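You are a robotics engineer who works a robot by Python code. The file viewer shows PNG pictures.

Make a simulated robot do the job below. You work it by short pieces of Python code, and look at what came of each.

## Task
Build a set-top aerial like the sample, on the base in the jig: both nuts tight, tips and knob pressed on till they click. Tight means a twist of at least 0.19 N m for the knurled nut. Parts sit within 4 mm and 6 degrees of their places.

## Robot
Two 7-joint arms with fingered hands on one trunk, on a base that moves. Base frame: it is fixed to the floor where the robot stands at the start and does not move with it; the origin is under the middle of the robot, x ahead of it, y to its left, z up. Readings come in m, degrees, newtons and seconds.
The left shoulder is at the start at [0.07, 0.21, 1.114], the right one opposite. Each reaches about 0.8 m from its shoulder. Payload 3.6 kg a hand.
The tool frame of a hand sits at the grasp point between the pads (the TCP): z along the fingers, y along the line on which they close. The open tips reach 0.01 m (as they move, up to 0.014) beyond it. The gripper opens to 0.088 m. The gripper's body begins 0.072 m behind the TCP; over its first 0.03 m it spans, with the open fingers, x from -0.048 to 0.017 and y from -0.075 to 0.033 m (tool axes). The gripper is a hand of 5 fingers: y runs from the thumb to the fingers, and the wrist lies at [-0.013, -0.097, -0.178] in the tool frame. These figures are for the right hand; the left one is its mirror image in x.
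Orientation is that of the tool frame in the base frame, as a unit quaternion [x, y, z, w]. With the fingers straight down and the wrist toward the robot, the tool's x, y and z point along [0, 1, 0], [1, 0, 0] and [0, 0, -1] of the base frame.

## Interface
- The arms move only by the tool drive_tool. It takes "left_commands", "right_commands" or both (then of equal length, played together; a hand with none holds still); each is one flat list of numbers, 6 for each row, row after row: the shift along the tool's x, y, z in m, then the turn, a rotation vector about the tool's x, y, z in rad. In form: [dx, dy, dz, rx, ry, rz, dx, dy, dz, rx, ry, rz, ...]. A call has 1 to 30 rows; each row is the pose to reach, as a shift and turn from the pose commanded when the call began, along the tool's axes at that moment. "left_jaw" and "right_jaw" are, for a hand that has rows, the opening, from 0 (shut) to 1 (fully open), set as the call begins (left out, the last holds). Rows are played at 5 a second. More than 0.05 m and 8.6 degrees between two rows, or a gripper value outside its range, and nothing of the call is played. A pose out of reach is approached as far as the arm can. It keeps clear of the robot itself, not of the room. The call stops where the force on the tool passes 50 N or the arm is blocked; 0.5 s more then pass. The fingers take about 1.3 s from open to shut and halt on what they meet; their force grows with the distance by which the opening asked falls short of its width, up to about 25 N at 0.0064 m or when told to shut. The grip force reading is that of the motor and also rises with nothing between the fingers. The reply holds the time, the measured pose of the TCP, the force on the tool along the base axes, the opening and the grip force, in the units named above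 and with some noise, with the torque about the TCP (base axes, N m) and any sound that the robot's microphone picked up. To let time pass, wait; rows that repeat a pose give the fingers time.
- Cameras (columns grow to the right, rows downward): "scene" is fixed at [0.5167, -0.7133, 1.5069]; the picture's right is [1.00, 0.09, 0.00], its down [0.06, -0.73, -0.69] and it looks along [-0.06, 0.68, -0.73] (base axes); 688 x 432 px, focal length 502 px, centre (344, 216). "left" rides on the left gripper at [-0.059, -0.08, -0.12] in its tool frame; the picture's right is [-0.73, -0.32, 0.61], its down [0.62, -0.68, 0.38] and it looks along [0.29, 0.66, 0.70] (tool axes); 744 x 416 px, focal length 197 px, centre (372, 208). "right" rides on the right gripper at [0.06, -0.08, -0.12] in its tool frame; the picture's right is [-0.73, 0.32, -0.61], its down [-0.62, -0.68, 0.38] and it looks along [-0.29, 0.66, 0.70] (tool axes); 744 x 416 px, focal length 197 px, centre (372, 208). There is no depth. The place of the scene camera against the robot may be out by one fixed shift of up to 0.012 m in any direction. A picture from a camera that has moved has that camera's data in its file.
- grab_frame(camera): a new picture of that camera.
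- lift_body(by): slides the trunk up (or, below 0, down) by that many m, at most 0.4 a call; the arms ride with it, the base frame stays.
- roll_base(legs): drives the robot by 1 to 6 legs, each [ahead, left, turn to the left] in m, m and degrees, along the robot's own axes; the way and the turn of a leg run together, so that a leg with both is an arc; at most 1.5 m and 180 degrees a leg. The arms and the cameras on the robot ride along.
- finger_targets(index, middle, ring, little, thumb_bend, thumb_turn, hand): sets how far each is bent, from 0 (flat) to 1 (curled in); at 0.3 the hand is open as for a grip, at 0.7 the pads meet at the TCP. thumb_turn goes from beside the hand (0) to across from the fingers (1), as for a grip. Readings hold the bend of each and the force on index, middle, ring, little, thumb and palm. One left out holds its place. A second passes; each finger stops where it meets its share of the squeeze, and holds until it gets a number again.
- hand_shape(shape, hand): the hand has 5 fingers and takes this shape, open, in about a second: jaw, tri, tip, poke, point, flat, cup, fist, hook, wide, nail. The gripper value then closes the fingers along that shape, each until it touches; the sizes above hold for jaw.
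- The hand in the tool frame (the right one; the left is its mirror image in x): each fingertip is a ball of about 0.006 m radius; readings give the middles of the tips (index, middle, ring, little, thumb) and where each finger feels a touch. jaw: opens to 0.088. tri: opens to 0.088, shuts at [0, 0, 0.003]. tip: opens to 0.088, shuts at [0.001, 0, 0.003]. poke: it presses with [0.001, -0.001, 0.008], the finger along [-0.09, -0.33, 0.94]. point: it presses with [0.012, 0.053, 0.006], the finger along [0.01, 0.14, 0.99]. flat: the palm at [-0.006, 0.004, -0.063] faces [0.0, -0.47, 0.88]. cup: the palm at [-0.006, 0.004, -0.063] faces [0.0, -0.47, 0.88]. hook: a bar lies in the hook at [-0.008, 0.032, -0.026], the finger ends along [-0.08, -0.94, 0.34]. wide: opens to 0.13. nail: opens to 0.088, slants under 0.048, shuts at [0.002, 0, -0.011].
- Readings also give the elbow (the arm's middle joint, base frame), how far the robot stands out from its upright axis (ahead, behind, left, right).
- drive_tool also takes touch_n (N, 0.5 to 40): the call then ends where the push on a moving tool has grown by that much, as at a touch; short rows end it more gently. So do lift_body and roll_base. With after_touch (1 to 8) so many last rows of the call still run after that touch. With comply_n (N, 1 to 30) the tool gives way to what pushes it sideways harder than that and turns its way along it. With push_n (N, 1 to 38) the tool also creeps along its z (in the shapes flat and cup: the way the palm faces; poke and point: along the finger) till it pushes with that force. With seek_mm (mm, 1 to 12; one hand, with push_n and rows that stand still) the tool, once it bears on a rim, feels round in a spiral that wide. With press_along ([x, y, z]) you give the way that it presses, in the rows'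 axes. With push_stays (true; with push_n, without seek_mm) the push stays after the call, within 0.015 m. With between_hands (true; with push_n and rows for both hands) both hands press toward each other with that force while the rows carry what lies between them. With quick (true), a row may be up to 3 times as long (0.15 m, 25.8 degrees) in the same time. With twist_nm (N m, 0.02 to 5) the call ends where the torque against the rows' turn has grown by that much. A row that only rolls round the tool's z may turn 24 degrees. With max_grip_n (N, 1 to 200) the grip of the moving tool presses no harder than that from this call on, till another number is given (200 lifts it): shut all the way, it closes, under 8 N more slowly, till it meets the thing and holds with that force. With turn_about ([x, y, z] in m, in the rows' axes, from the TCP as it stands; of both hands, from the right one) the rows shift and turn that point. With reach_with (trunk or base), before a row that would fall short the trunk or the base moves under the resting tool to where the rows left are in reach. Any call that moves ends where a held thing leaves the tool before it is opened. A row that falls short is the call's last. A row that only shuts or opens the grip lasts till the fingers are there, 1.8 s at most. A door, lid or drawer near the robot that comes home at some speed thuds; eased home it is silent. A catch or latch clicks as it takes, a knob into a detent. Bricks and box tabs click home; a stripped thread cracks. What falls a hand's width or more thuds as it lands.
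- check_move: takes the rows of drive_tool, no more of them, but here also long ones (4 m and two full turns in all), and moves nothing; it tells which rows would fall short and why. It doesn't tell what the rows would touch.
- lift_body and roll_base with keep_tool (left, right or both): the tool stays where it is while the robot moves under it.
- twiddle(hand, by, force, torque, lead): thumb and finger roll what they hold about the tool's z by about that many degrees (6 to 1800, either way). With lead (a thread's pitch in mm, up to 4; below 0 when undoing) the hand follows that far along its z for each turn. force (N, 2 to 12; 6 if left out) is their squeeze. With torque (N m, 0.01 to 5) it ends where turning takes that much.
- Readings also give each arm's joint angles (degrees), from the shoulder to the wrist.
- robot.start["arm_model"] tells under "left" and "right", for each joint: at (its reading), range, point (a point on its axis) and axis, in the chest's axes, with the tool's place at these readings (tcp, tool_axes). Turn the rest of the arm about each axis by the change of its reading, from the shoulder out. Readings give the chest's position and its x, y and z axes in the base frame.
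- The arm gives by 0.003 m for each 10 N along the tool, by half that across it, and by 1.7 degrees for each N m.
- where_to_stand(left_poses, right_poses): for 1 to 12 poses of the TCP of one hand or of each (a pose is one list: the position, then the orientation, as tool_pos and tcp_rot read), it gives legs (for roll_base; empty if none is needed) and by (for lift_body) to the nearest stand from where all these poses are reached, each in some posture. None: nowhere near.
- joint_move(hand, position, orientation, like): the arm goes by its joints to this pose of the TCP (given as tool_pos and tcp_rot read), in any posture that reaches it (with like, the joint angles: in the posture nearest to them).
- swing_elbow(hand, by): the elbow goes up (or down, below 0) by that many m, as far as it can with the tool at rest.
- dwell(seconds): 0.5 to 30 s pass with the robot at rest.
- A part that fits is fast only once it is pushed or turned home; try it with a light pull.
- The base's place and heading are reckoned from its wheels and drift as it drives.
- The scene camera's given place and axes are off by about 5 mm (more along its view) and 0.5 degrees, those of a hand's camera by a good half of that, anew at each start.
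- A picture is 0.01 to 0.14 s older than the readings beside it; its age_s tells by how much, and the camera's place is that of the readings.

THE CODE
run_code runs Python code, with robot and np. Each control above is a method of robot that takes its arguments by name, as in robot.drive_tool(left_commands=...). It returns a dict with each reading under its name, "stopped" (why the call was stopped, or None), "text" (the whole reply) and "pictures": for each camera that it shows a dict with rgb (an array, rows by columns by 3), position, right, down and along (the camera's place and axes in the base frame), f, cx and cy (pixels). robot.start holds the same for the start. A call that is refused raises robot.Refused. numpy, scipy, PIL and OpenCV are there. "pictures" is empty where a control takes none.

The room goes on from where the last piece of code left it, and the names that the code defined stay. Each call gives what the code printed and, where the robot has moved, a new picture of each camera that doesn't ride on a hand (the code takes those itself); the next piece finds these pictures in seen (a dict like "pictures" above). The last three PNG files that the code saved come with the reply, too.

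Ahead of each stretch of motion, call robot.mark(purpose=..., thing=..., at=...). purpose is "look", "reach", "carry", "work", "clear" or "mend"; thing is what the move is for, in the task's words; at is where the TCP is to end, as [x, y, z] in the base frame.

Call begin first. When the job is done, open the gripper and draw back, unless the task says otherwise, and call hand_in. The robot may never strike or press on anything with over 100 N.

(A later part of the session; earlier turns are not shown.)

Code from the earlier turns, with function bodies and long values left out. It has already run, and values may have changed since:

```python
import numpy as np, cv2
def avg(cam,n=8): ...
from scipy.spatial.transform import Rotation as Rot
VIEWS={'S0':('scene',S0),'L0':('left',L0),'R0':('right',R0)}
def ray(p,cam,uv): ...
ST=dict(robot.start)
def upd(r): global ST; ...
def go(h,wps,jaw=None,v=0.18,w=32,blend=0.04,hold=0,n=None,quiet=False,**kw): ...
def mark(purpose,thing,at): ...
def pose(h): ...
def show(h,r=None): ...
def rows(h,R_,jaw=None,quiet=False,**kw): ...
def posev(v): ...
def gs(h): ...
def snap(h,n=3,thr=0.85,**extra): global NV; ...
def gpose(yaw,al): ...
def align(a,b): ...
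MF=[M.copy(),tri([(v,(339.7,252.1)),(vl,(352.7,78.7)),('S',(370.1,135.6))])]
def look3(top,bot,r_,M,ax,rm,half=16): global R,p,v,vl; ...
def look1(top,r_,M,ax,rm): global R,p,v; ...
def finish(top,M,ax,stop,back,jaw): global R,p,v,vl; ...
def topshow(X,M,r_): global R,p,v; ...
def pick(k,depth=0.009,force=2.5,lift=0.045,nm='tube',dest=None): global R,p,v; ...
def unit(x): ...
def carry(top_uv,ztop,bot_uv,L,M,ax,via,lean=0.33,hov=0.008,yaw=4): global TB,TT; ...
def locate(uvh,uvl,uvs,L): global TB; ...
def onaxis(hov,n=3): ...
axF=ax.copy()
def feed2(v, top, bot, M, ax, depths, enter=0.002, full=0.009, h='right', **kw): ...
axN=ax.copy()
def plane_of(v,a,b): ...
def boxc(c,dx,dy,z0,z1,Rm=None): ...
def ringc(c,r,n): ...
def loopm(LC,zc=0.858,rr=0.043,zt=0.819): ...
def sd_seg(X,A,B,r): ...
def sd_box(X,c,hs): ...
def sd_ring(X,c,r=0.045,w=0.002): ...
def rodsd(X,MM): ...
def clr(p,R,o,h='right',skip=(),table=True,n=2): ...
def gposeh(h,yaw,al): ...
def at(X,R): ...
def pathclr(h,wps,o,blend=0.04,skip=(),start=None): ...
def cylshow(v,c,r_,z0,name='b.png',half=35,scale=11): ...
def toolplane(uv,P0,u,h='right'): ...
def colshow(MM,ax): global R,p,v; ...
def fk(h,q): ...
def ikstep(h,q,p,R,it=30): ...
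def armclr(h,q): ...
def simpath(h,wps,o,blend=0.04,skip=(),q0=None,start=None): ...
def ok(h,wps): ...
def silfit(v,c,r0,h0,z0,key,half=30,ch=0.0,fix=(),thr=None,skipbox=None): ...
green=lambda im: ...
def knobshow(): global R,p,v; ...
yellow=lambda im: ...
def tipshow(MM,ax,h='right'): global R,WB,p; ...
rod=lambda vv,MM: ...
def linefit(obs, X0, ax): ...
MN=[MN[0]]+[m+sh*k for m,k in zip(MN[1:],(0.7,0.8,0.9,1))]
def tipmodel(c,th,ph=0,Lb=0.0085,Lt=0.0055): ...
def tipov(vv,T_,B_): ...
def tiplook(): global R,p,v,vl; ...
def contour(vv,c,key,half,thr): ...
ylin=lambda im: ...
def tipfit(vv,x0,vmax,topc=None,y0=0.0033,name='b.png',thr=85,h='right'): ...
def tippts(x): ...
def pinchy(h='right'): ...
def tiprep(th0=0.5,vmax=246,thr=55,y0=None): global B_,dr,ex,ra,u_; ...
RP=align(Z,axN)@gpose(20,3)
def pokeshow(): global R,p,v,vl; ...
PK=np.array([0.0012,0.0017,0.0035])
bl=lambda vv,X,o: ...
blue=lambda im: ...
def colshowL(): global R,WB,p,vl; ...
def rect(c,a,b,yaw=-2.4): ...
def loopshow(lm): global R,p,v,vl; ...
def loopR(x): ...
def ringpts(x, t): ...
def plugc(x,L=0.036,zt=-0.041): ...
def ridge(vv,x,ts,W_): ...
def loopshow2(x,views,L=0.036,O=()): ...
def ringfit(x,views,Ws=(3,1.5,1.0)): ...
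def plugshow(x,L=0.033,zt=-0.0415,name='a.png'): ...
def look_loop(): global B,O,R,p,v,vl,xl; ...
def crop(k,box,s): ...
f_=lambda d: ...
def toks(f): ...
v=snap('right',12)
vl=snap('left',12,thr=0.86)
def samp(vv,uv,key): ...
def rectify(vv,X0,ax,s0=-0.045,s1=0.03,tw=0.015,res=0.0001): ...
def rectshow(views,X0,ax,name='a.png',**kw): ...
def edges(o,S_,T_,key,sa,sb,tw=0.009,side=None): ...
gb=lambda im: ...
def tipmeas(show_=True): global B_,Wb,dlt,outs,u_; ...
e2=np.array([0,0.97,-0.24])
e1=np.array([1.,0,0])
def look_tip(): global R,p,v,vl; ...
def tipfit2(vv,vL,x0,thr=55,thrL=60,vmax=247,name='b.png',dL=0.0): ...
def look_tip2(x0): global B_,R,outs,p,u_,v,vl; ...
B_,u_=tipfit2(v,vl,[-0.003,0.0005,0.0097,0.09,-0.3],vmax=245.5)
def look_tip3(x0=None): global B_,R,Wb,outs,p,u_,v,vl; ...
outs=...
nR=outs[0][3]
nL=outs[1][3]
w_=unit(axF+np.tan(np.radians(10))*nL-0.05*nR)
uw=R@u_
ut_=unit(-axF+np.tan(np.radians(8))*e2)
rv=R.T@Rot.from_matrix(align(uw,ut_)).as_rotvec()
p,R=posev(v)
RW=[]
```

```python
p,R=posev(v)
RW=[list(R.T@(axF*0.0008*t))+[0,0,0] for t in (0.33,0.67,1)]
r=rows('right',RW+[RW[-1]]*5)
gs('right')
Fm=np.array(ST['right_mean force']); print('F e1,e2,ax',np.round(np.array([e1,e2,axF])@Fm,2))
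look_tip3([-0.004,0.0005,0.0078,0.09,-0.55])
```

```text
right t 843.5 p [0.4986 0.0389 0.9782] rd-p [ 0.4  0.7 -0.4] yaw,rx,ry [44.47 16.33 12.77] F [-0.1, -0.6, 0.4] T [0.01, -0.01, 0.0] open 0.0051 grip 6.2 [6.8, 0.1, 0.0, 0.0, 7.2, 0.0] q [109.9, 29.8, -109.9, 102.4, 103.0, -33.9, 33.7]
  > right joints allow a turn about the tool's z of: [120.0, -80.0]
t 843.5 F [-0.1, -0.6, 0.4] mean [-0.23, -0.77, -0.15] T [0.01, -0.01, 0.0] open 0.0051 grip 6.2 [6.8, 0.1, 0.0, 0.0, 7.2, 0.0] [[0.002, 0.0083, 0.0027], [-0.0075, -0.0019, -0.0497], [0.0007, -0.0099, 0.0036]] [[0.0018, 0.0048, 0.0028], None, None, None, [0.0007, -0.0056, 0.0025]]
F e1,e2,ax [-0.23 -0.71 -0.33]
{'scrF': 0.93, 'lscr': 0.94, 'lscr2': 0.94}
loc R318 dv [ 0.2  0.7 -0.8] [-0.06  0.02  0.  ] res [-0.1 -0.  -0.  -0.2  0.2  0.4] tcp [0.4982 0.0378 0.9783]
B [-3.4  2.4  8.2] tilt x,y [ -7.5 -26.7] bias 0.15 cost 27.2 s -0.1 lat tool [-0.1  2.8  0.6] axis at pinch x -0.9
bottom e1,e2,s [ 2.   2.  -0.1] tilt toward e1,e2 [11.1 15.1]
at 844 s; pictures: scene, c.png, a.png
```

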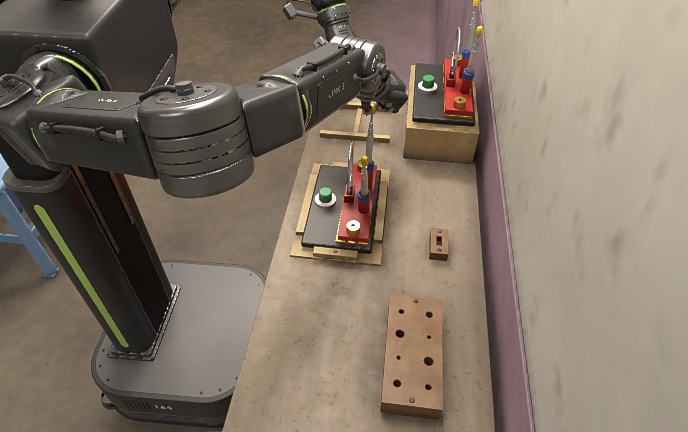

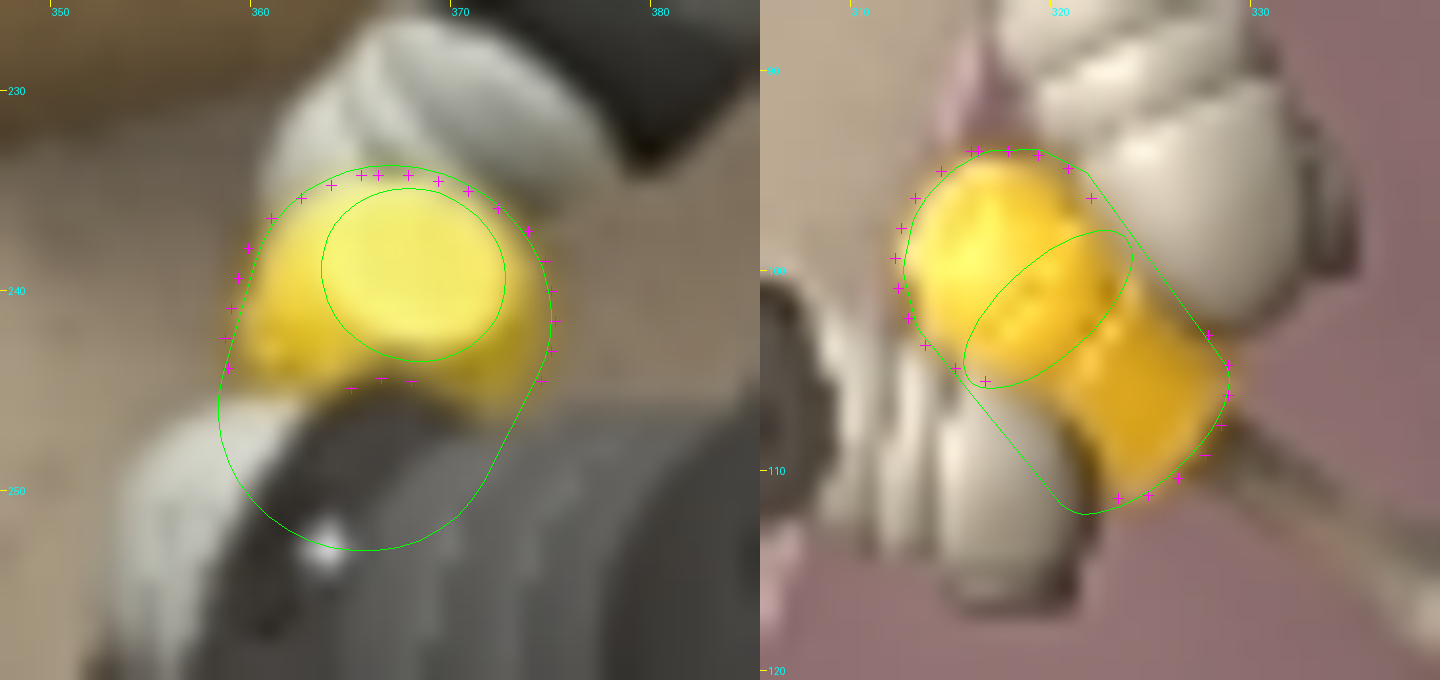

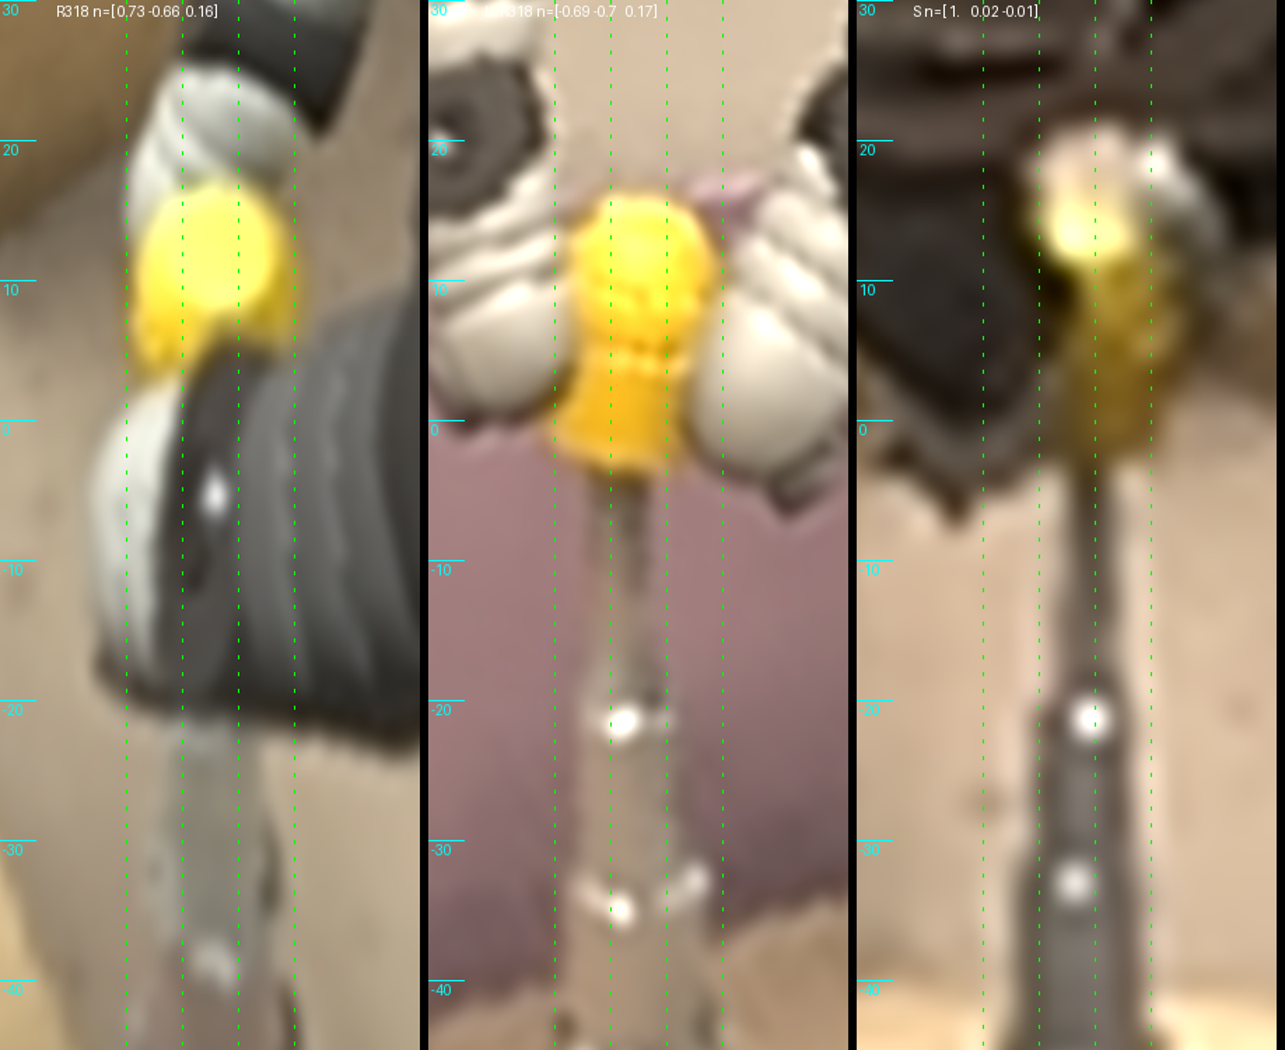

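```python
def elev(vv,X0,ax):
    cam,P=VIEWS[vv]; o=ray(P,cam,(372,208))[0]; d=unit(X0-o); s=-d@ax; return s/np.sqrt(1-s*s)
def prof(vv,X0,ax,tc):
    o,S_,T_,n=rectify(vv,X0,ax,s0=-0.04,s1=0.03)
    k=abs(T_-tc)<0.0015; y=ylin(o[:,k]).mean(1); lum=o[:,k].mean((1,2))
    m=(S_<0.008)&(S_>-0.016); yy=y[m]; ss=S_[m]
    j=np.argmin(np.gradient(yy)); 
    m2=(S_<-0.017)&(S_>-0.027); j2=np.argmax(lum[m2])
    m3=(S_<0.028)&(S_>0.004); j3=np.argmax(np.gradient(y[m3]))
    t=elev(vv,X0,ax); rim=ss[j]*1000; tb=S_[m2][j2]*1000
    print(vv,'tan',round(t,2),'rim',round(rim,1),'tube',round(tb,1),'top',round(S_[m3][j3]*1000,1),'gap',round(rim-tb+2.6*t,1))
for vv in ['R242','R244','L241','L243','L258','L260','L269']: prof(vv,MN[4],axN,0.0)
for vv in ['L307','LcR313','LcR314','LcR315','LcR316','LcR317','LcR318']: prof(vv,MF[4],axF,-0.0005)
```

```text
R242 tan 0.7 rim -5.7 tube -23.6 top 14.6 gap 19.7
R244 tan 0.75 rim -6.1 tube -24.0 top 14.8 gap 19.8
L241 tan -0.04 rim -2.9 tube -21.3 top 9.1 gap 18.3
L243 tan -0.04 rim -2.9 tube -20.7 top 8.8 gap 17.7
L258 tan -0.04 rim -4.3 tube -21.3 top 8.9 gap 16.9
L260 tan -0.04 rim -3.0 tube -20.0 top 9.0 gap 16.9
L269 tan -0.04 rim -8.6 tube -22.0 top 6.0 gap 13.3
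L307 tan 0.53 rim 6.0 tube -21.4 top 24.5 gap 28.8
LcR313 tan 0.53 rim -0.7 tube -20.8 top 16.8 gap 21.5
LcR314 tan 0.53 rim -3.8 tube -21.7 top 15.1 gap 19.3
LcR315 tan 0.53 rim -3.3 tube -21.4 top 16.0 gap 19.5
LcR316 tan 0.53 rim -3.0 tube -21.5 top 15.4 gap 19.9
LcR317 tan 0.53 rim -3.9 tube -21.7 top 15.3 gap 19.2
LcR318 tan 0.53 rim -3.3 tube -21.5 top 15.7 gap 19.6
at 844 s; pictures: none, as the robot has not moved
```

```python
p,R=posev(v)
nR=outs[0][3]; nL=outs[1][3]
w_=unit(axF+np.tan(np.radians(7.5))*nL)
rv=R.T@Rot.from_matrix(align(w_,axF)).as_rotvec(); print(np.degrees(rv))
RW=[]
for i in range(1,9):
    t=i/8; a=min(1,t/0.5)
    dW=(-e1*0.0008-e2*0.0015)*a-axF*(0.0004*a+0.0016*max(0,(t-0.5)/0.5))
    RW.append(list(R.T@dW)+list(rv*a))
mark('work','second tip',p-0.002*axF)
r=rows('right',RW+[RW[-1]]*3,turn_about=[-0.003,-0.0012,0.008],touch_n=5)
gs('right')
Fm=np.array(ST['right_mean force']); print('F e1,e2,ax',np.round(np.array([e1,e2,axF])@Fm,2))
look_tip3([-0.0035,0.0005,0.008,0.09,-0.48]); prof(vl,MF[4],axF,-0.0003)
```

```text
[ 6.4715 -0.642   3.736 ]
right t 845.9 p [0.4971 0.0382 0.9769] rd-p [1.8 0.3 1.2] yaw,rx,ry [41.8  11.35 17.04] F [-0.1, 2.0, 2.7] T [0.01, -0.01, -0.01] open 0.0051 grip 6.2 [7.3, 0.0, 0.1, 0.0, 7.0, 0.0] q [111.3, 26.2, -110.3, 98.0, 109.0, -41.0, 32.3]
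  > right joints allow a turn about the tool's z of: [100.0, -70.0]
t 845.9 F [-0.1, 2.0, 2.7] mean [-0.01, 0.55, 2.38] T [0.01, -0.01, -0.01] open 0.0051 grip 6.2 [7.3, 0.0, 0.1, 0.0, 7.0, 0.0] [[0.002, 0.0083, 0.0027], [-0.0075, -0.0019, -0.0497], [0.0007, -0.0099, 0.0036]] [[0.0017, 0.005, 0.0028], None, None, None, [0.0011, -0.0057, 0.0023]]
F e1,e2,ax [-0.01 -0.04  2.44]
{'scrF': 0.94, 'lscr': 0.93, 'lscr2': 0.94}
loc R319 dv [ 1.2  0.5 -0.3] [-0.03  0.07 -0.04] res [ 0.1  0.1  0.1 -0.2  0.1  0.3] tcp [0.498  0.0371 0.9773]
B [-1.3  5.6  7.2] tilt x,y [-26.3 -17.7] bias 0.3 cost 22.32 s 0.4 lat tool [0.9 4.4 0.9] axis at pinch x 0.1
bottom e1,e2,s [2.5 3.8 0.4] tilt toward e1,e2 [15. 27.]
LcR319 tan 0.53 rim -3.9 tube -21.7 top 15.2 gap 19.2
at 846 s; pictures: scene, c.png, a.png
```

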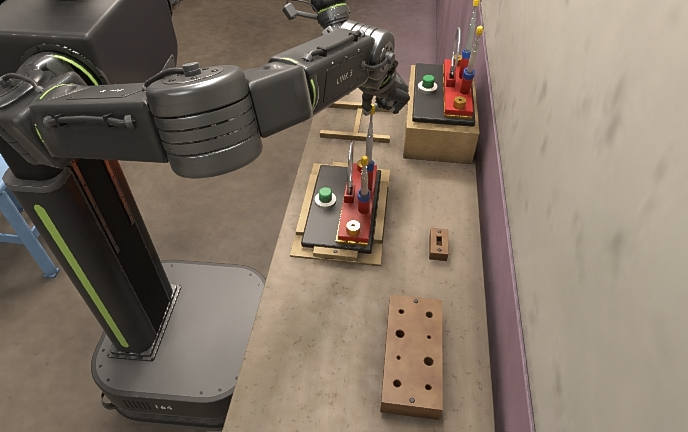

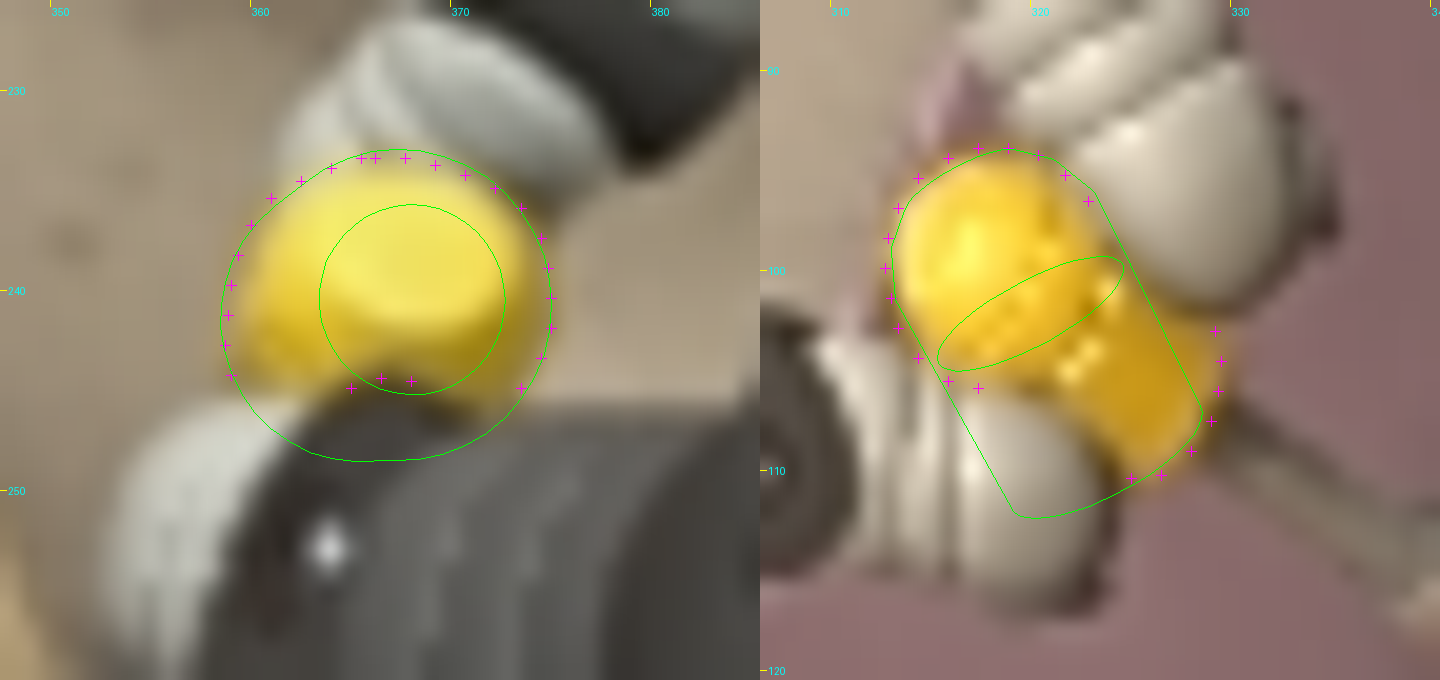

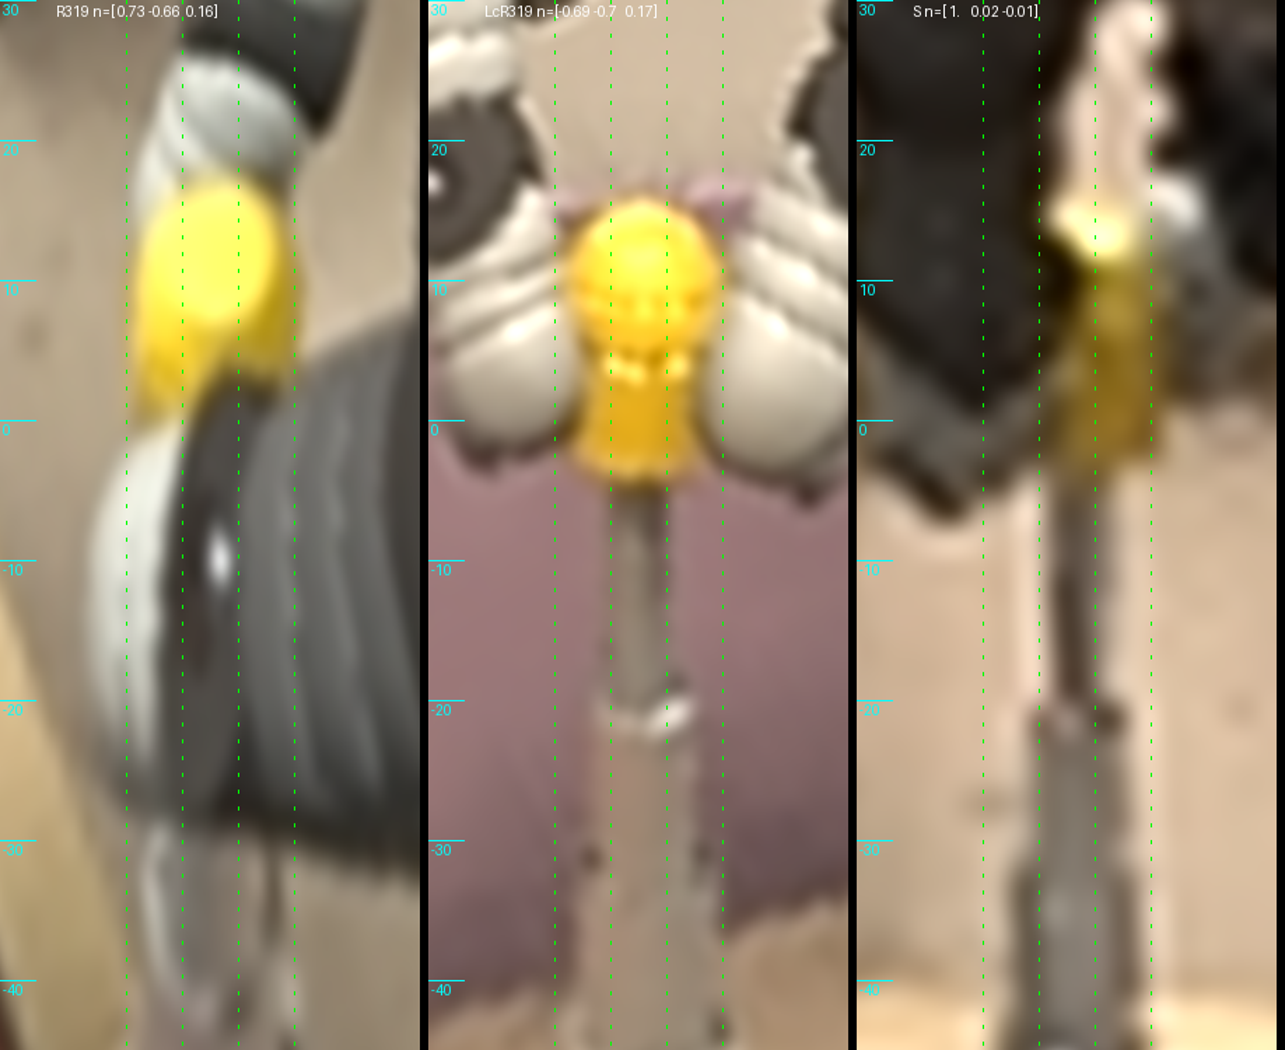

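```python
def look_tip4():
    global v,vl,p,R,outs
    v=snap('right',10); p,R=posev(v)
    vl='Lc%s'%v; VIEWS[vl]=('left',dict(avg('left',12),dv=VIEWS['L307'][1]['dv']))
    VIEWS['S']=('scene',avg('scene',10))
    outs=rectshow([v,vl,'S'],MF[4],axF); prof(vl,MF[4],axF,-0.0002)
    Fm=np.array(ST['right_mean force']); print('F e1,e2,ax',np.round(np.array([e1,e2,axF])@Fm,2))
p,R=posev(v)
RW=[list(R.T@(-axF*0.0025*t))+[0,0,0] for t in (0.25,0.5,0.75,1)]
r=rows('right',RW+[RW[-1]]*3,touch_n=7)
gs('right'); look_tip4()
```

```text
right t 847.7 p [0.4969 0.0388 0.9751] rd-p [ 0.9 -0.6  0.8] yaw,rx,ry [41.72 11.28 16.96] F [-0.2, 1.4, 4.6] T [-0.04, 0.0, -0.02] open 0.0041 grip 7.0 [7.6, 0.0, 0.0, 0.0, 7.4, 0.0] q [111.2, 26.3, -110.5, 98.2, 108.7, -40.7, 32.5]
  > right joints allow a turn about the tool's z of: [100.0, -80.0]
t 847.7 F [-0.2, 1.4, 4.6] mean [-0.18, 1.05, 3.39] T [-0.04, 0.0, -0.02] open 0.0041 grip 7.0 [7.6, 0.0, 0.0, 0.0, 7.4, 0.0] [[0.002, 0.0083, 0.0027], [-0.0075, -0.0019, -0.0497], [0.0021, -0.01, 0.0025]] [[0.0022, 0.0049, 0.0028], None, None, None, [0.0026, -0.0066, 0.0029]]
{'scrF': 0.95, 'lscr': 0.94, 'lscr2': 0.94}
loc R320 dv [ 0.6  0.7 -0.3] [-0.05  0.03 -0.04] res [-0.   0.2  0.1 -0.3  0.1  0.3] tcp [0.4972 0.0376 0.9751]
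LcR320 tan 0.53 rim -6.5 tube -22.2 top 13.5 gap 17.1
F e1,e2,ax [-0.18  0.2   3.54]
at 848 s; pictures: scene, a.png
```

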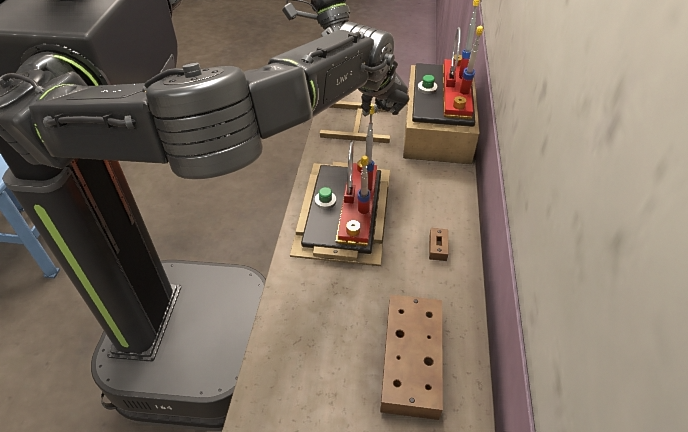

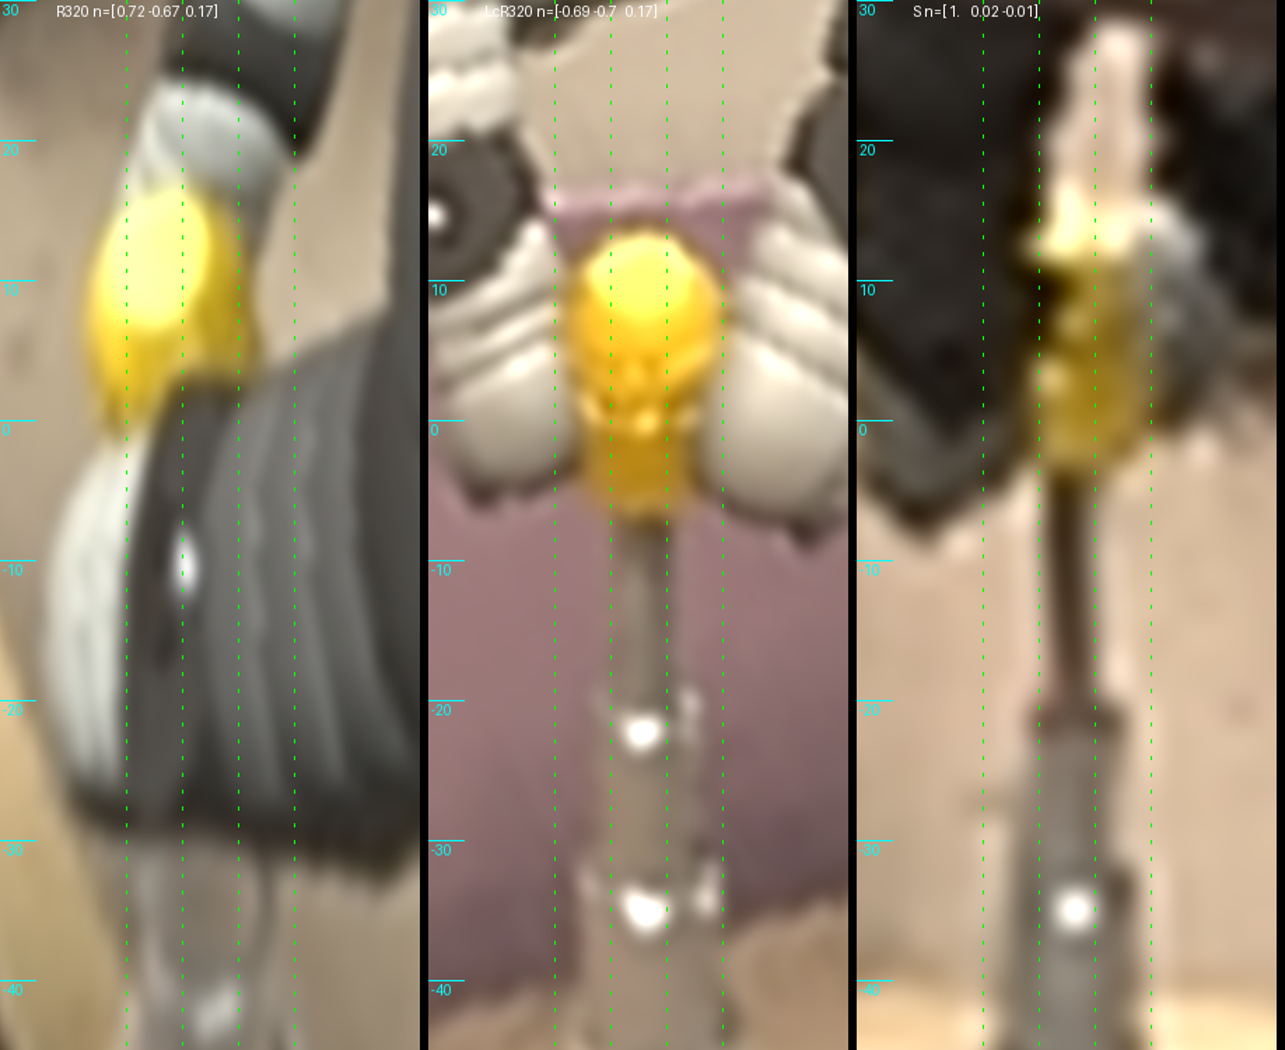

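```python
p,R=posev(v)
nR=outs[0][3]
RW=[list(R.T@((axF*0.0023+nR*0.0008)*t))+[0,0,0] for t in (0.33,0.67,1)]
r=rows('right',RW+[RW[-1]]*3)
gs('right'); look_tip4()
```

```text
right t 849.0 p [0.4975 0.0366 0.9774] rd-p [-0.1  0.1 -0.1] yaw,rx,ry [41.65 11.18 16.94] F [0.0, -0.5, 0.9] T [0.0, -0.03, -0.01] open 0.005 grip 6.0 [7.7, 0.0, 0.0, 0.0, 7.4, 0.0] q [111.3, 26.4, -110.3, 98.2, 108.8, -41.1, 32.3]
  > right joints allow a turn about the tool's z of: [100.0, -70.0]
t 849.0 F [0.0, -0.5, 0.9] mean [-0.18, 0.47, 1.01] T [0.0, -0.03, -0.01] open 0.005 grip 6.0 [7.7, 0.0, 0.0, 0.0, 7.4, 0.0] [[0.0017, 0.0081, 0.004], [-0.0075, -0.0019, -0.0497], [-0.0004, -0.0099, 0.0023]] [[0.002, 0.0052, 0.0033], None, None, None, [0.0005, -0.0055, 0.0018]]
{'scrF': 0.94, 'lscr': 0.94, 'lscr2': 0.94}
loc R321 dv [0.3 0.3 0.3] [-0.    0.   -0.03] res [ 0.   0.2 -0.1 -0.4  0.2  0.3] tcp [0.4978 0.0363 0.9771]
LcR321 tan 0.53 rim -4.6 tube -20.6 top 14.7 gap 17.4
F e1,e2,ax [-0.18  0.21  1.09]
at 849 s; pictures: scene, a.png
```

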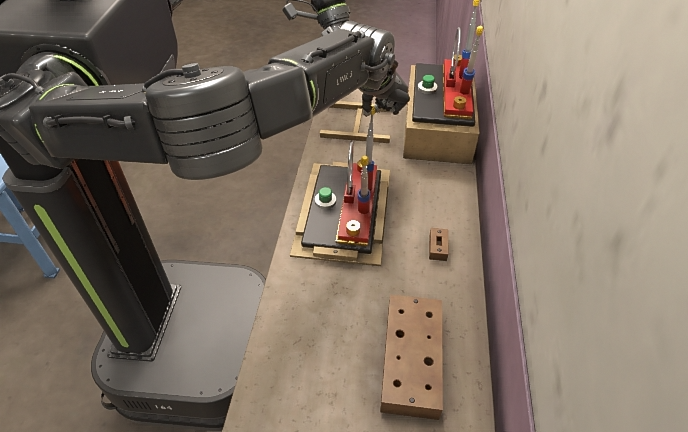

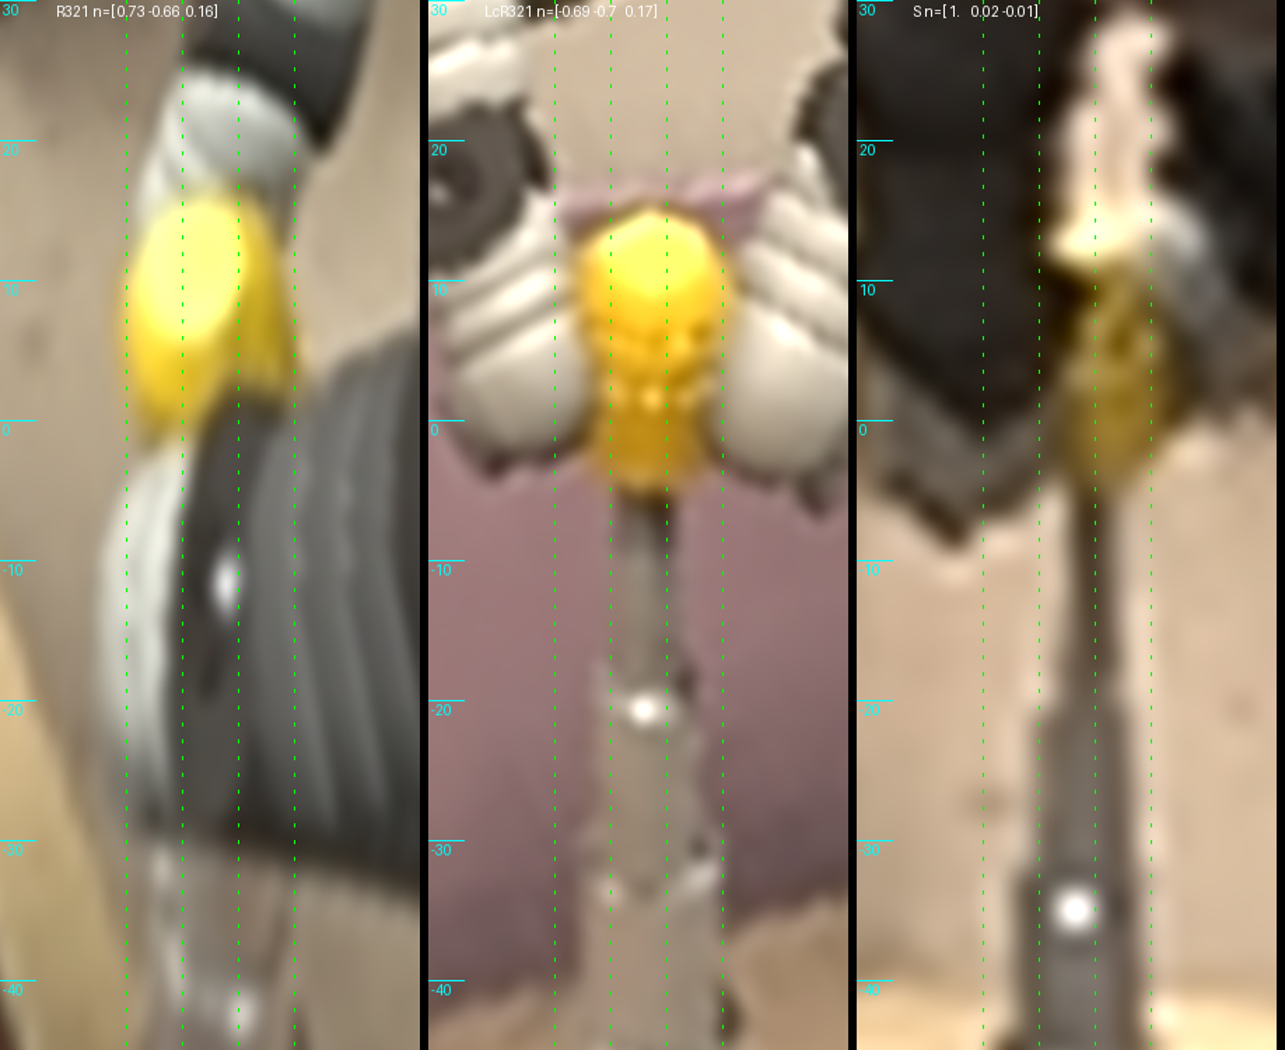

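```python
p,R=posev(v)
nR=outs[0][3]; nL=outs[1][3]
w_=unit(axF-np.tan(np.radians(10))*nR+np.tan(np.radians(2))*nL)
rv=R.T@Rot.from_matrix(align(w_,axF)).as_rotvec(); print(np.degrees(rv))
RW=[list(R.T@((e2*0.0006)*t))+list(rv*t) for t in (0.2,0.4,0.6,0.8,1)]
r=rows('right',RW+[RW[-1]]*2,turn_about=[-0.0038,-0.0012,0.007],max_grip_n=4,jaw=0.0,touch_n=4)
gs('right'); look_tip4()
```

```text
[2.2798 9.7498 2.0643]
right t 850.6 p [0.5001 0.0388 0.9765] rd-p [-0.4 -1.1  1. ] yaw,rx,ry [41.75 17.21 25.83] F [-0.4, -0.4, 1.2] T [-0.02, 0.01, 0.02] open 0.0023 grip 4.1 [4.6, 0.0, 0.0, 0.1, 4.6, 0.0] q [105.4, 28.0, -105.6, 93.5, 117.6, -44.0, 27.8]
  > right joints allow a turn about the tool's z of: [100.0, -70.0]
t 850.6 F [-0.4, -0.4, 1.2] mean [0.39, 0.01, 1.14] T [-0.02, 0.01, 0.02] open 0.0023 grip 4.1 [4.6, 0.0, 0.0, 0.1, 4.6, 0.0] [[0.0009, 0.0089, 0.0035], [-0.007, -0.0019, -0.0471], [0.0014, -0.0085, 0.0023]] [[0.0026, 0.0064, 0.0034], None, None, None, [0.0012, -0.0046, 0.0031]]
{'scrF': 0.95, 'lscr': 0.91, 'lscr2': 0.94}
loc R322 dv [ 0.6  1.1 -1.2] [-0.09  0.04 -0.03] res [-0.2  0.2 -0.1 -0.2  0.4  0.3] tcp [0.4998 0.0368 0.9769]
LcR322 tan 0.53 rim -4.5 tube -21.3 top 15.1 gap 18.2
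F e1,e2,ax [ 0.39 -0.26  1.11]
at 851 s; pictures: scene, a.png
```

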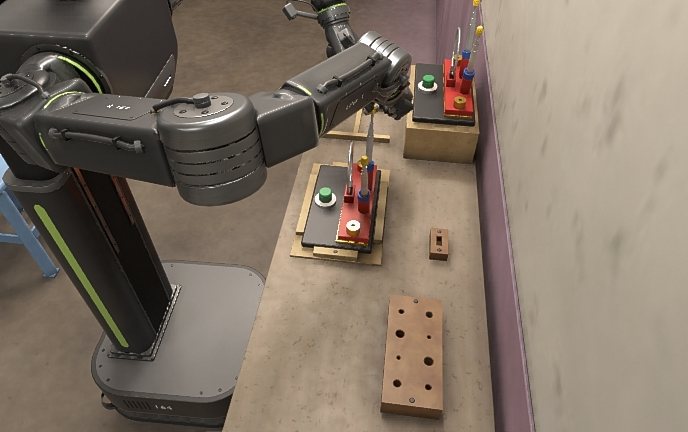

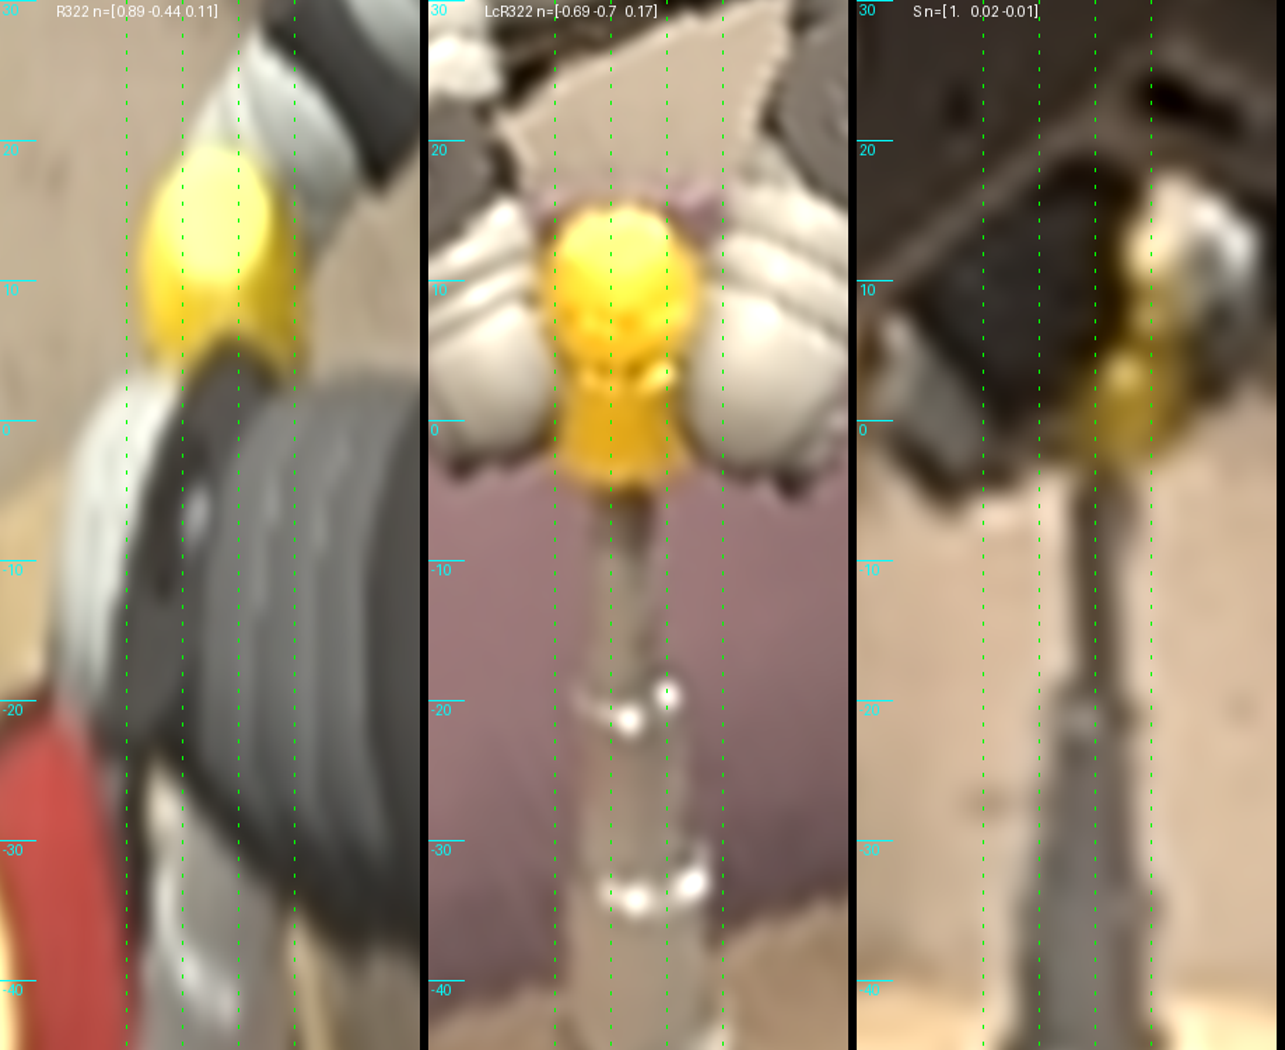

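```python
mark('clear','second tip',p)
r=rows('right',[[0,0,0,0,0,0]]*2,jaw=0.24)
gs('right'); look_tip4()
```

```text
right t 852.5 p [0.5001 0.0387 0.9763] rd-p [-0.4 -1.   1. ] yaw,rx,ry [41.75 17.2  25.8 ] F [-0.7, -0.4, -0.1] T [0.01, -0.02, 0.02] open 0.0223 grip 0.0 [0.1, 0.1, 0.0, 0.0, 0.1, 0.1] q [105.4, 28.0, -105.6, 93.6, 117.5, -44.0, 27.8]
  > right joints allow a turn about the tool's z of: [100.0, -70.0]
t 852.5 F [-0.7, -0.4, -0.1] mean [-0.03, 0.15, 0.31] T [0.01, -0.02, 0.02] open 0.0223 grip 0.0 [0.1, 0.1, 0.0, 0.0, 0.1, 0.1] [[-0.0002, 0.017, 0.0024], [-0.0075, -0.002, -0.0411], [0.0002, -0.0184, 0.0019]] [[0.0026, 0.0064, 0.0034], None, None, None, [0.0012, -0.0046, 0.0031]]
{'scrF': 0.94, 'lscr': 0.93, 'lscr2': 0.93}
loc R323 dv [ 0.6  1.1 -1.2] [-0.09  0.04 -0.02] res [-0.2  0.1 -0.1 -0.2  0.4  0.4] tcp [0.4997 0.0368 0.9767]
LcR323 tan 0.53 rim -4.4 tube -21.3 top 15.3 gap 18.3
F e1,e2,ax [-0.03  0.07  0.34]
at 852 s; pictures: scene, a.png
```

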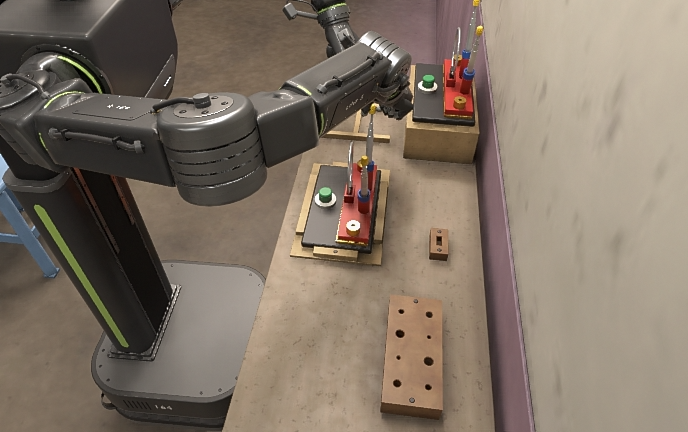

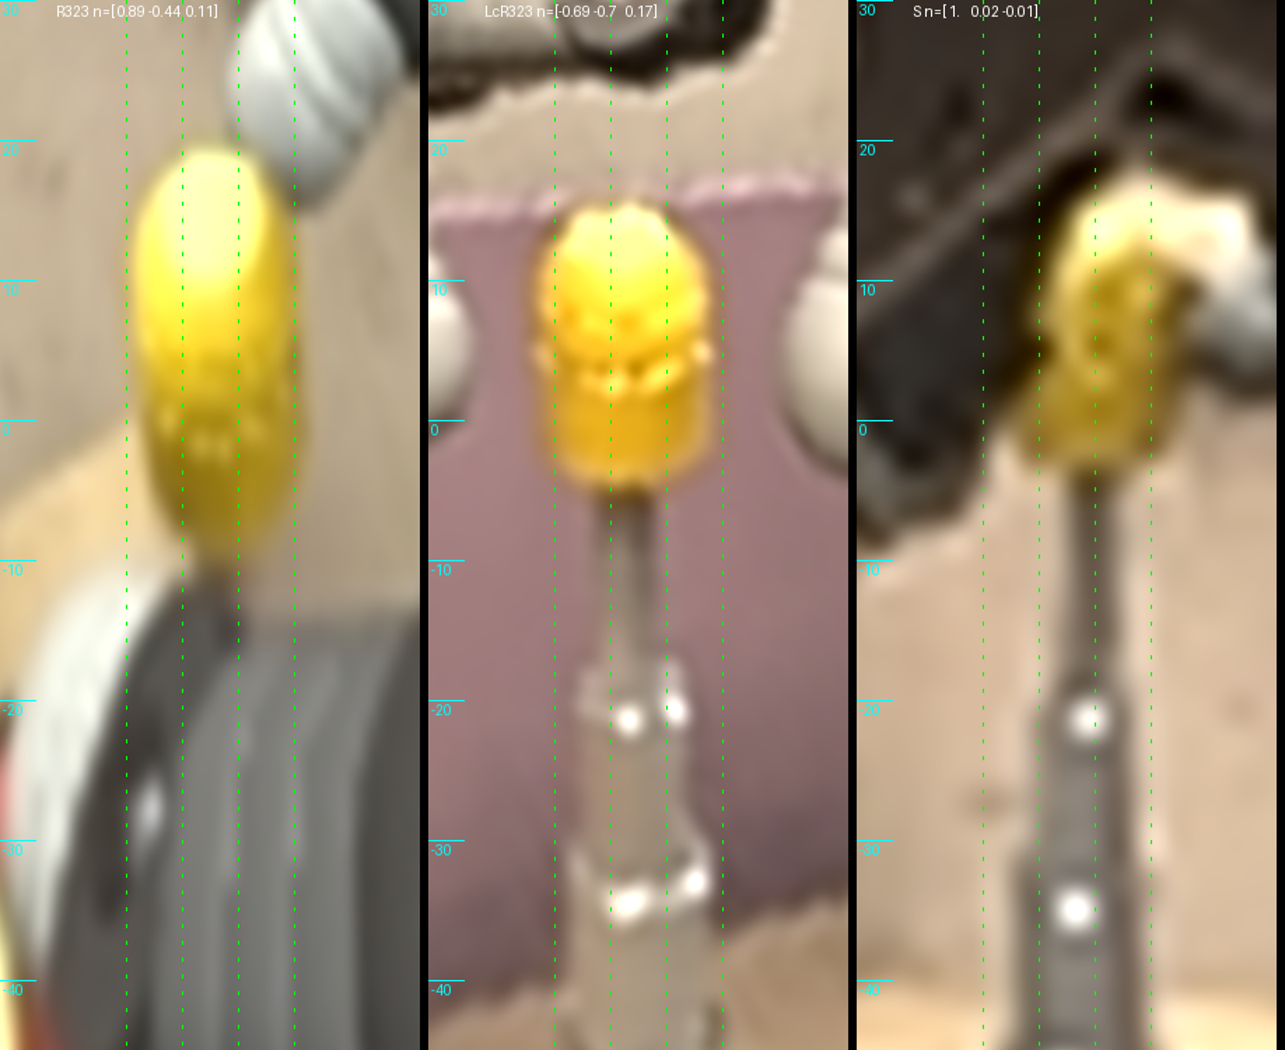

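```python
p,R=posev(v)
print('near poke: rod dir in tool',np.round(RP.T@(-axN),3), 'R268',np.round(posev('R268')[1].T@(-axN),3))
print(toks(pokeshow))
TTF=MF[4]+0.0126*axF+0.0006*e1+0.0008*e2
dP=posev('R268')[1].T@(-axN)
pc,Rc=pose('right')
for yw in [30,45,60]:
    R0=gpose(yw,0); RPF=align(R0@dP,-axF)@R0
    pP=TTF+0.016*axF-RPF@PK
    wps=[(pc+0.02*axF,Rc),(pP+0.004*axF,RPF)]
    print(yw,np.round(pP,4),np.round(RPF[:,2],2)); simpath('right',wps,0.022,blend=0.01)
```

```text
near poke: rod dir in tool [0.052 0.    0.999] R268 [ 0.054 -0.002  0.999]
snap + NULL 'right' 8 2 v posev + NULL v 1 p R np array + NULL|self ST 'right_fingertips' BINARY_SUBSCR 1 T_ zoomp + NULL VIEWS v BINARY_SUBSCR 1 BINARY_SUBSCR 'b.png' (325, 210, 395, 270) 12 6 'scene' avg + NULL 'scene' 12 2 VIEWS 'S' STORE_SUBSCR dict + NULL VIEWS 'S' BINARY_SUBSCR 1 BINARY_SUBSCR 1 P 255 P 'rgb' BINARY_SUBSCR 255.0 / 0.7 ** * astype + NULL|self np uint8 1 P 'rgb' STORE_SUBSCR zoomp + NULL P 'a.png' (348, 138, 380, 180) 18 vp + NULL 'S' p R PK @ + 2 vp + NULL 'S' TT 2 6 snap + NULL 'left' 8 0.86 ('thr',) 3 vl zoomp + NULL VIEWS vl BINARY_SUBSCR 1 BINARY_SUBSCR 'c.png' (335, 0, 375, 35) 20 6 print + NULL 'ball-top' np round + NULL|self lat + NULL p R PK @ + TT - ra 2 1000 * 1 2 round + NULL p R PK @ + TT - ra @ 1000 * 1 2 3 None
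30 [0.4981 0.0443 1.0016] [ 0.03 -0.29 -0.96]
[(5.0, 'rodF', 'th', 0), (47.0, 'ring', 'th', 0), (79.0, 'tipN', 'palm', 0), (84, 'tipN', 'w2', 0), (86, 'tipN', 'wrist', 0), (91, 'rodN', 'w2', 0)]
q [ 130.    6. -120.  100.   93.  -56.   57.] elbow [ 0.316 -0.215  1.298]
45 [0.4985 0.0441 1.0016] [ 0.04 -0.28 -0.96]
[(5.0, 'rodF', 'th', 0), (47.0, 'ring', 'th', 0), (79.0, 'tipN', 'palm', 0), (84, 'tipN', 'w2', 0), (86, 'tipN', 'wrist', 0), (91, 'rodN', 'w2', 0)]
q [ 125.   11. -116.   99.   96.  -54.   37.] elbow [ 0.328 -0.242  1.277]
60 [0.4991 0.0441 1.0016] [ 0.05 -0.27 -0.96]
[(5.0, 'rodF', 'th', 0), (47.0, 'ring', 'th', 0), (79.0, 'tipN', 'palm', 0), (84, 'tipN', 'w2', 0), (86, 'tipN', 'wrist', 0), (91, 'rodN', 'w2', 0)]
q [ 119.   15. -110.   95.  102.  -55.   15.] elbow [ 0.341 -0.261  1.25 ]
at 852 s; pictures: none, as the robot has not moved
```

```python
R0=gpose(45,0); RPF=align(R0@dP,-axF)@R0
pP=TTF+0.018*axF-RPF@PK
mark('reach','second tip',pP)
r=go('right',[(pc+0.02*axF,Rc),(pP+0.002*axF,RPF)],v=0.06,blend=0.01)
r=upd(robot.hand_shape(shape='poke',hand='right')); show('right',r)
gs('right')
def look_poke():
    global v,vl,p,R,outs
    v=snap('right',10); p,R=posev(v)
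    vl='Lc%s'%v; VIEWS[vl]=('left',dict(avg('left',12),dv=VIEWS['L307'][1]['dv']))
    VIEWS['S']=('scene',avg('scene',10))
    outs=rectshow([v,vl,'S'],MF[4],axF,s0=-0.03,s1=0.045); prof(vl,MF[4],axF,-0.0008)
    print('ball e1,e2,s',np.round(np.array([e1,e2,axF])@(p+R@PK-MF[4])*1000,1))
look_poke()
```

```text
right t 855.2 p [0.4977 0.044  1.0056] rd-p [ 1.6 -0.2  0.8] yaw,rx,ry [ 45.71 -16.43  -2.17] F [0.2, -0.4, -0.4] T [-0.03, 0.0, 0.0] open 0.0222 grip 0.1 [0.0, 0.0, 0.1, 0.0, 0.0, 0.0] q [126.6, 10.8, -116.3, 98.5, 97.0, -53.7, 36.8]
  > right joints allow a turn about the tool's z of: [70.0, -70.0]
right t 856.8 p [0.4973 0.0443 1.0057] rd-p [ 1.6 -0.2  0.8] yaw,rx,ry [ 45.71 -16.4   -2.17] F [0.3, 0.5, 0.3] T [0.01, -0.01, -0.02] open 0.0003 grip 0.0 [0.1, 0.0, 0.1, 0.0, 0.1, 0.0] q [126.6, 10.8, -116.3, 98.5, 97.0, -53.7, 36.9]
t 856.8 F [0.3, 0.5, 0.3] mean [-0.03, 0.15, 0.31] T [0.01, -0.01, -0.02] open 0.0003 grip 0.0 [0.1, 0.0, 0.1, 0.0, 0.1, 0.0] [[0.0006, 0.0054, 0.0039], [-0.0071, -0.0032, -0.0368], [0.0089, 0.0012, -0.0319]] [[0.0026, 0.0064, 0.0034], None, None, None, [0.0012, -0.0046, 0.0031]]
{'scrN': 0.97, 'scrF': 0.93, 'lscr': 0.91, 'lscr2': 0.93}
loc R324 dv [-0.1  0.5 -0.4] [-0.05 -0.03 -0.  ] res [-0.1  0.2  0.1  0.1 -0.2 -0.4  0.1  0.1] tcp [0.4968 0.0436 1.0058]
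LcR324 tan 0.53 rim -4.4 tube -21.3 top 14.7 gap 18.3
ball e1,e2,s [-1.1 -0.7 32.5]
at 857 s; pictures: scene, a.png
```

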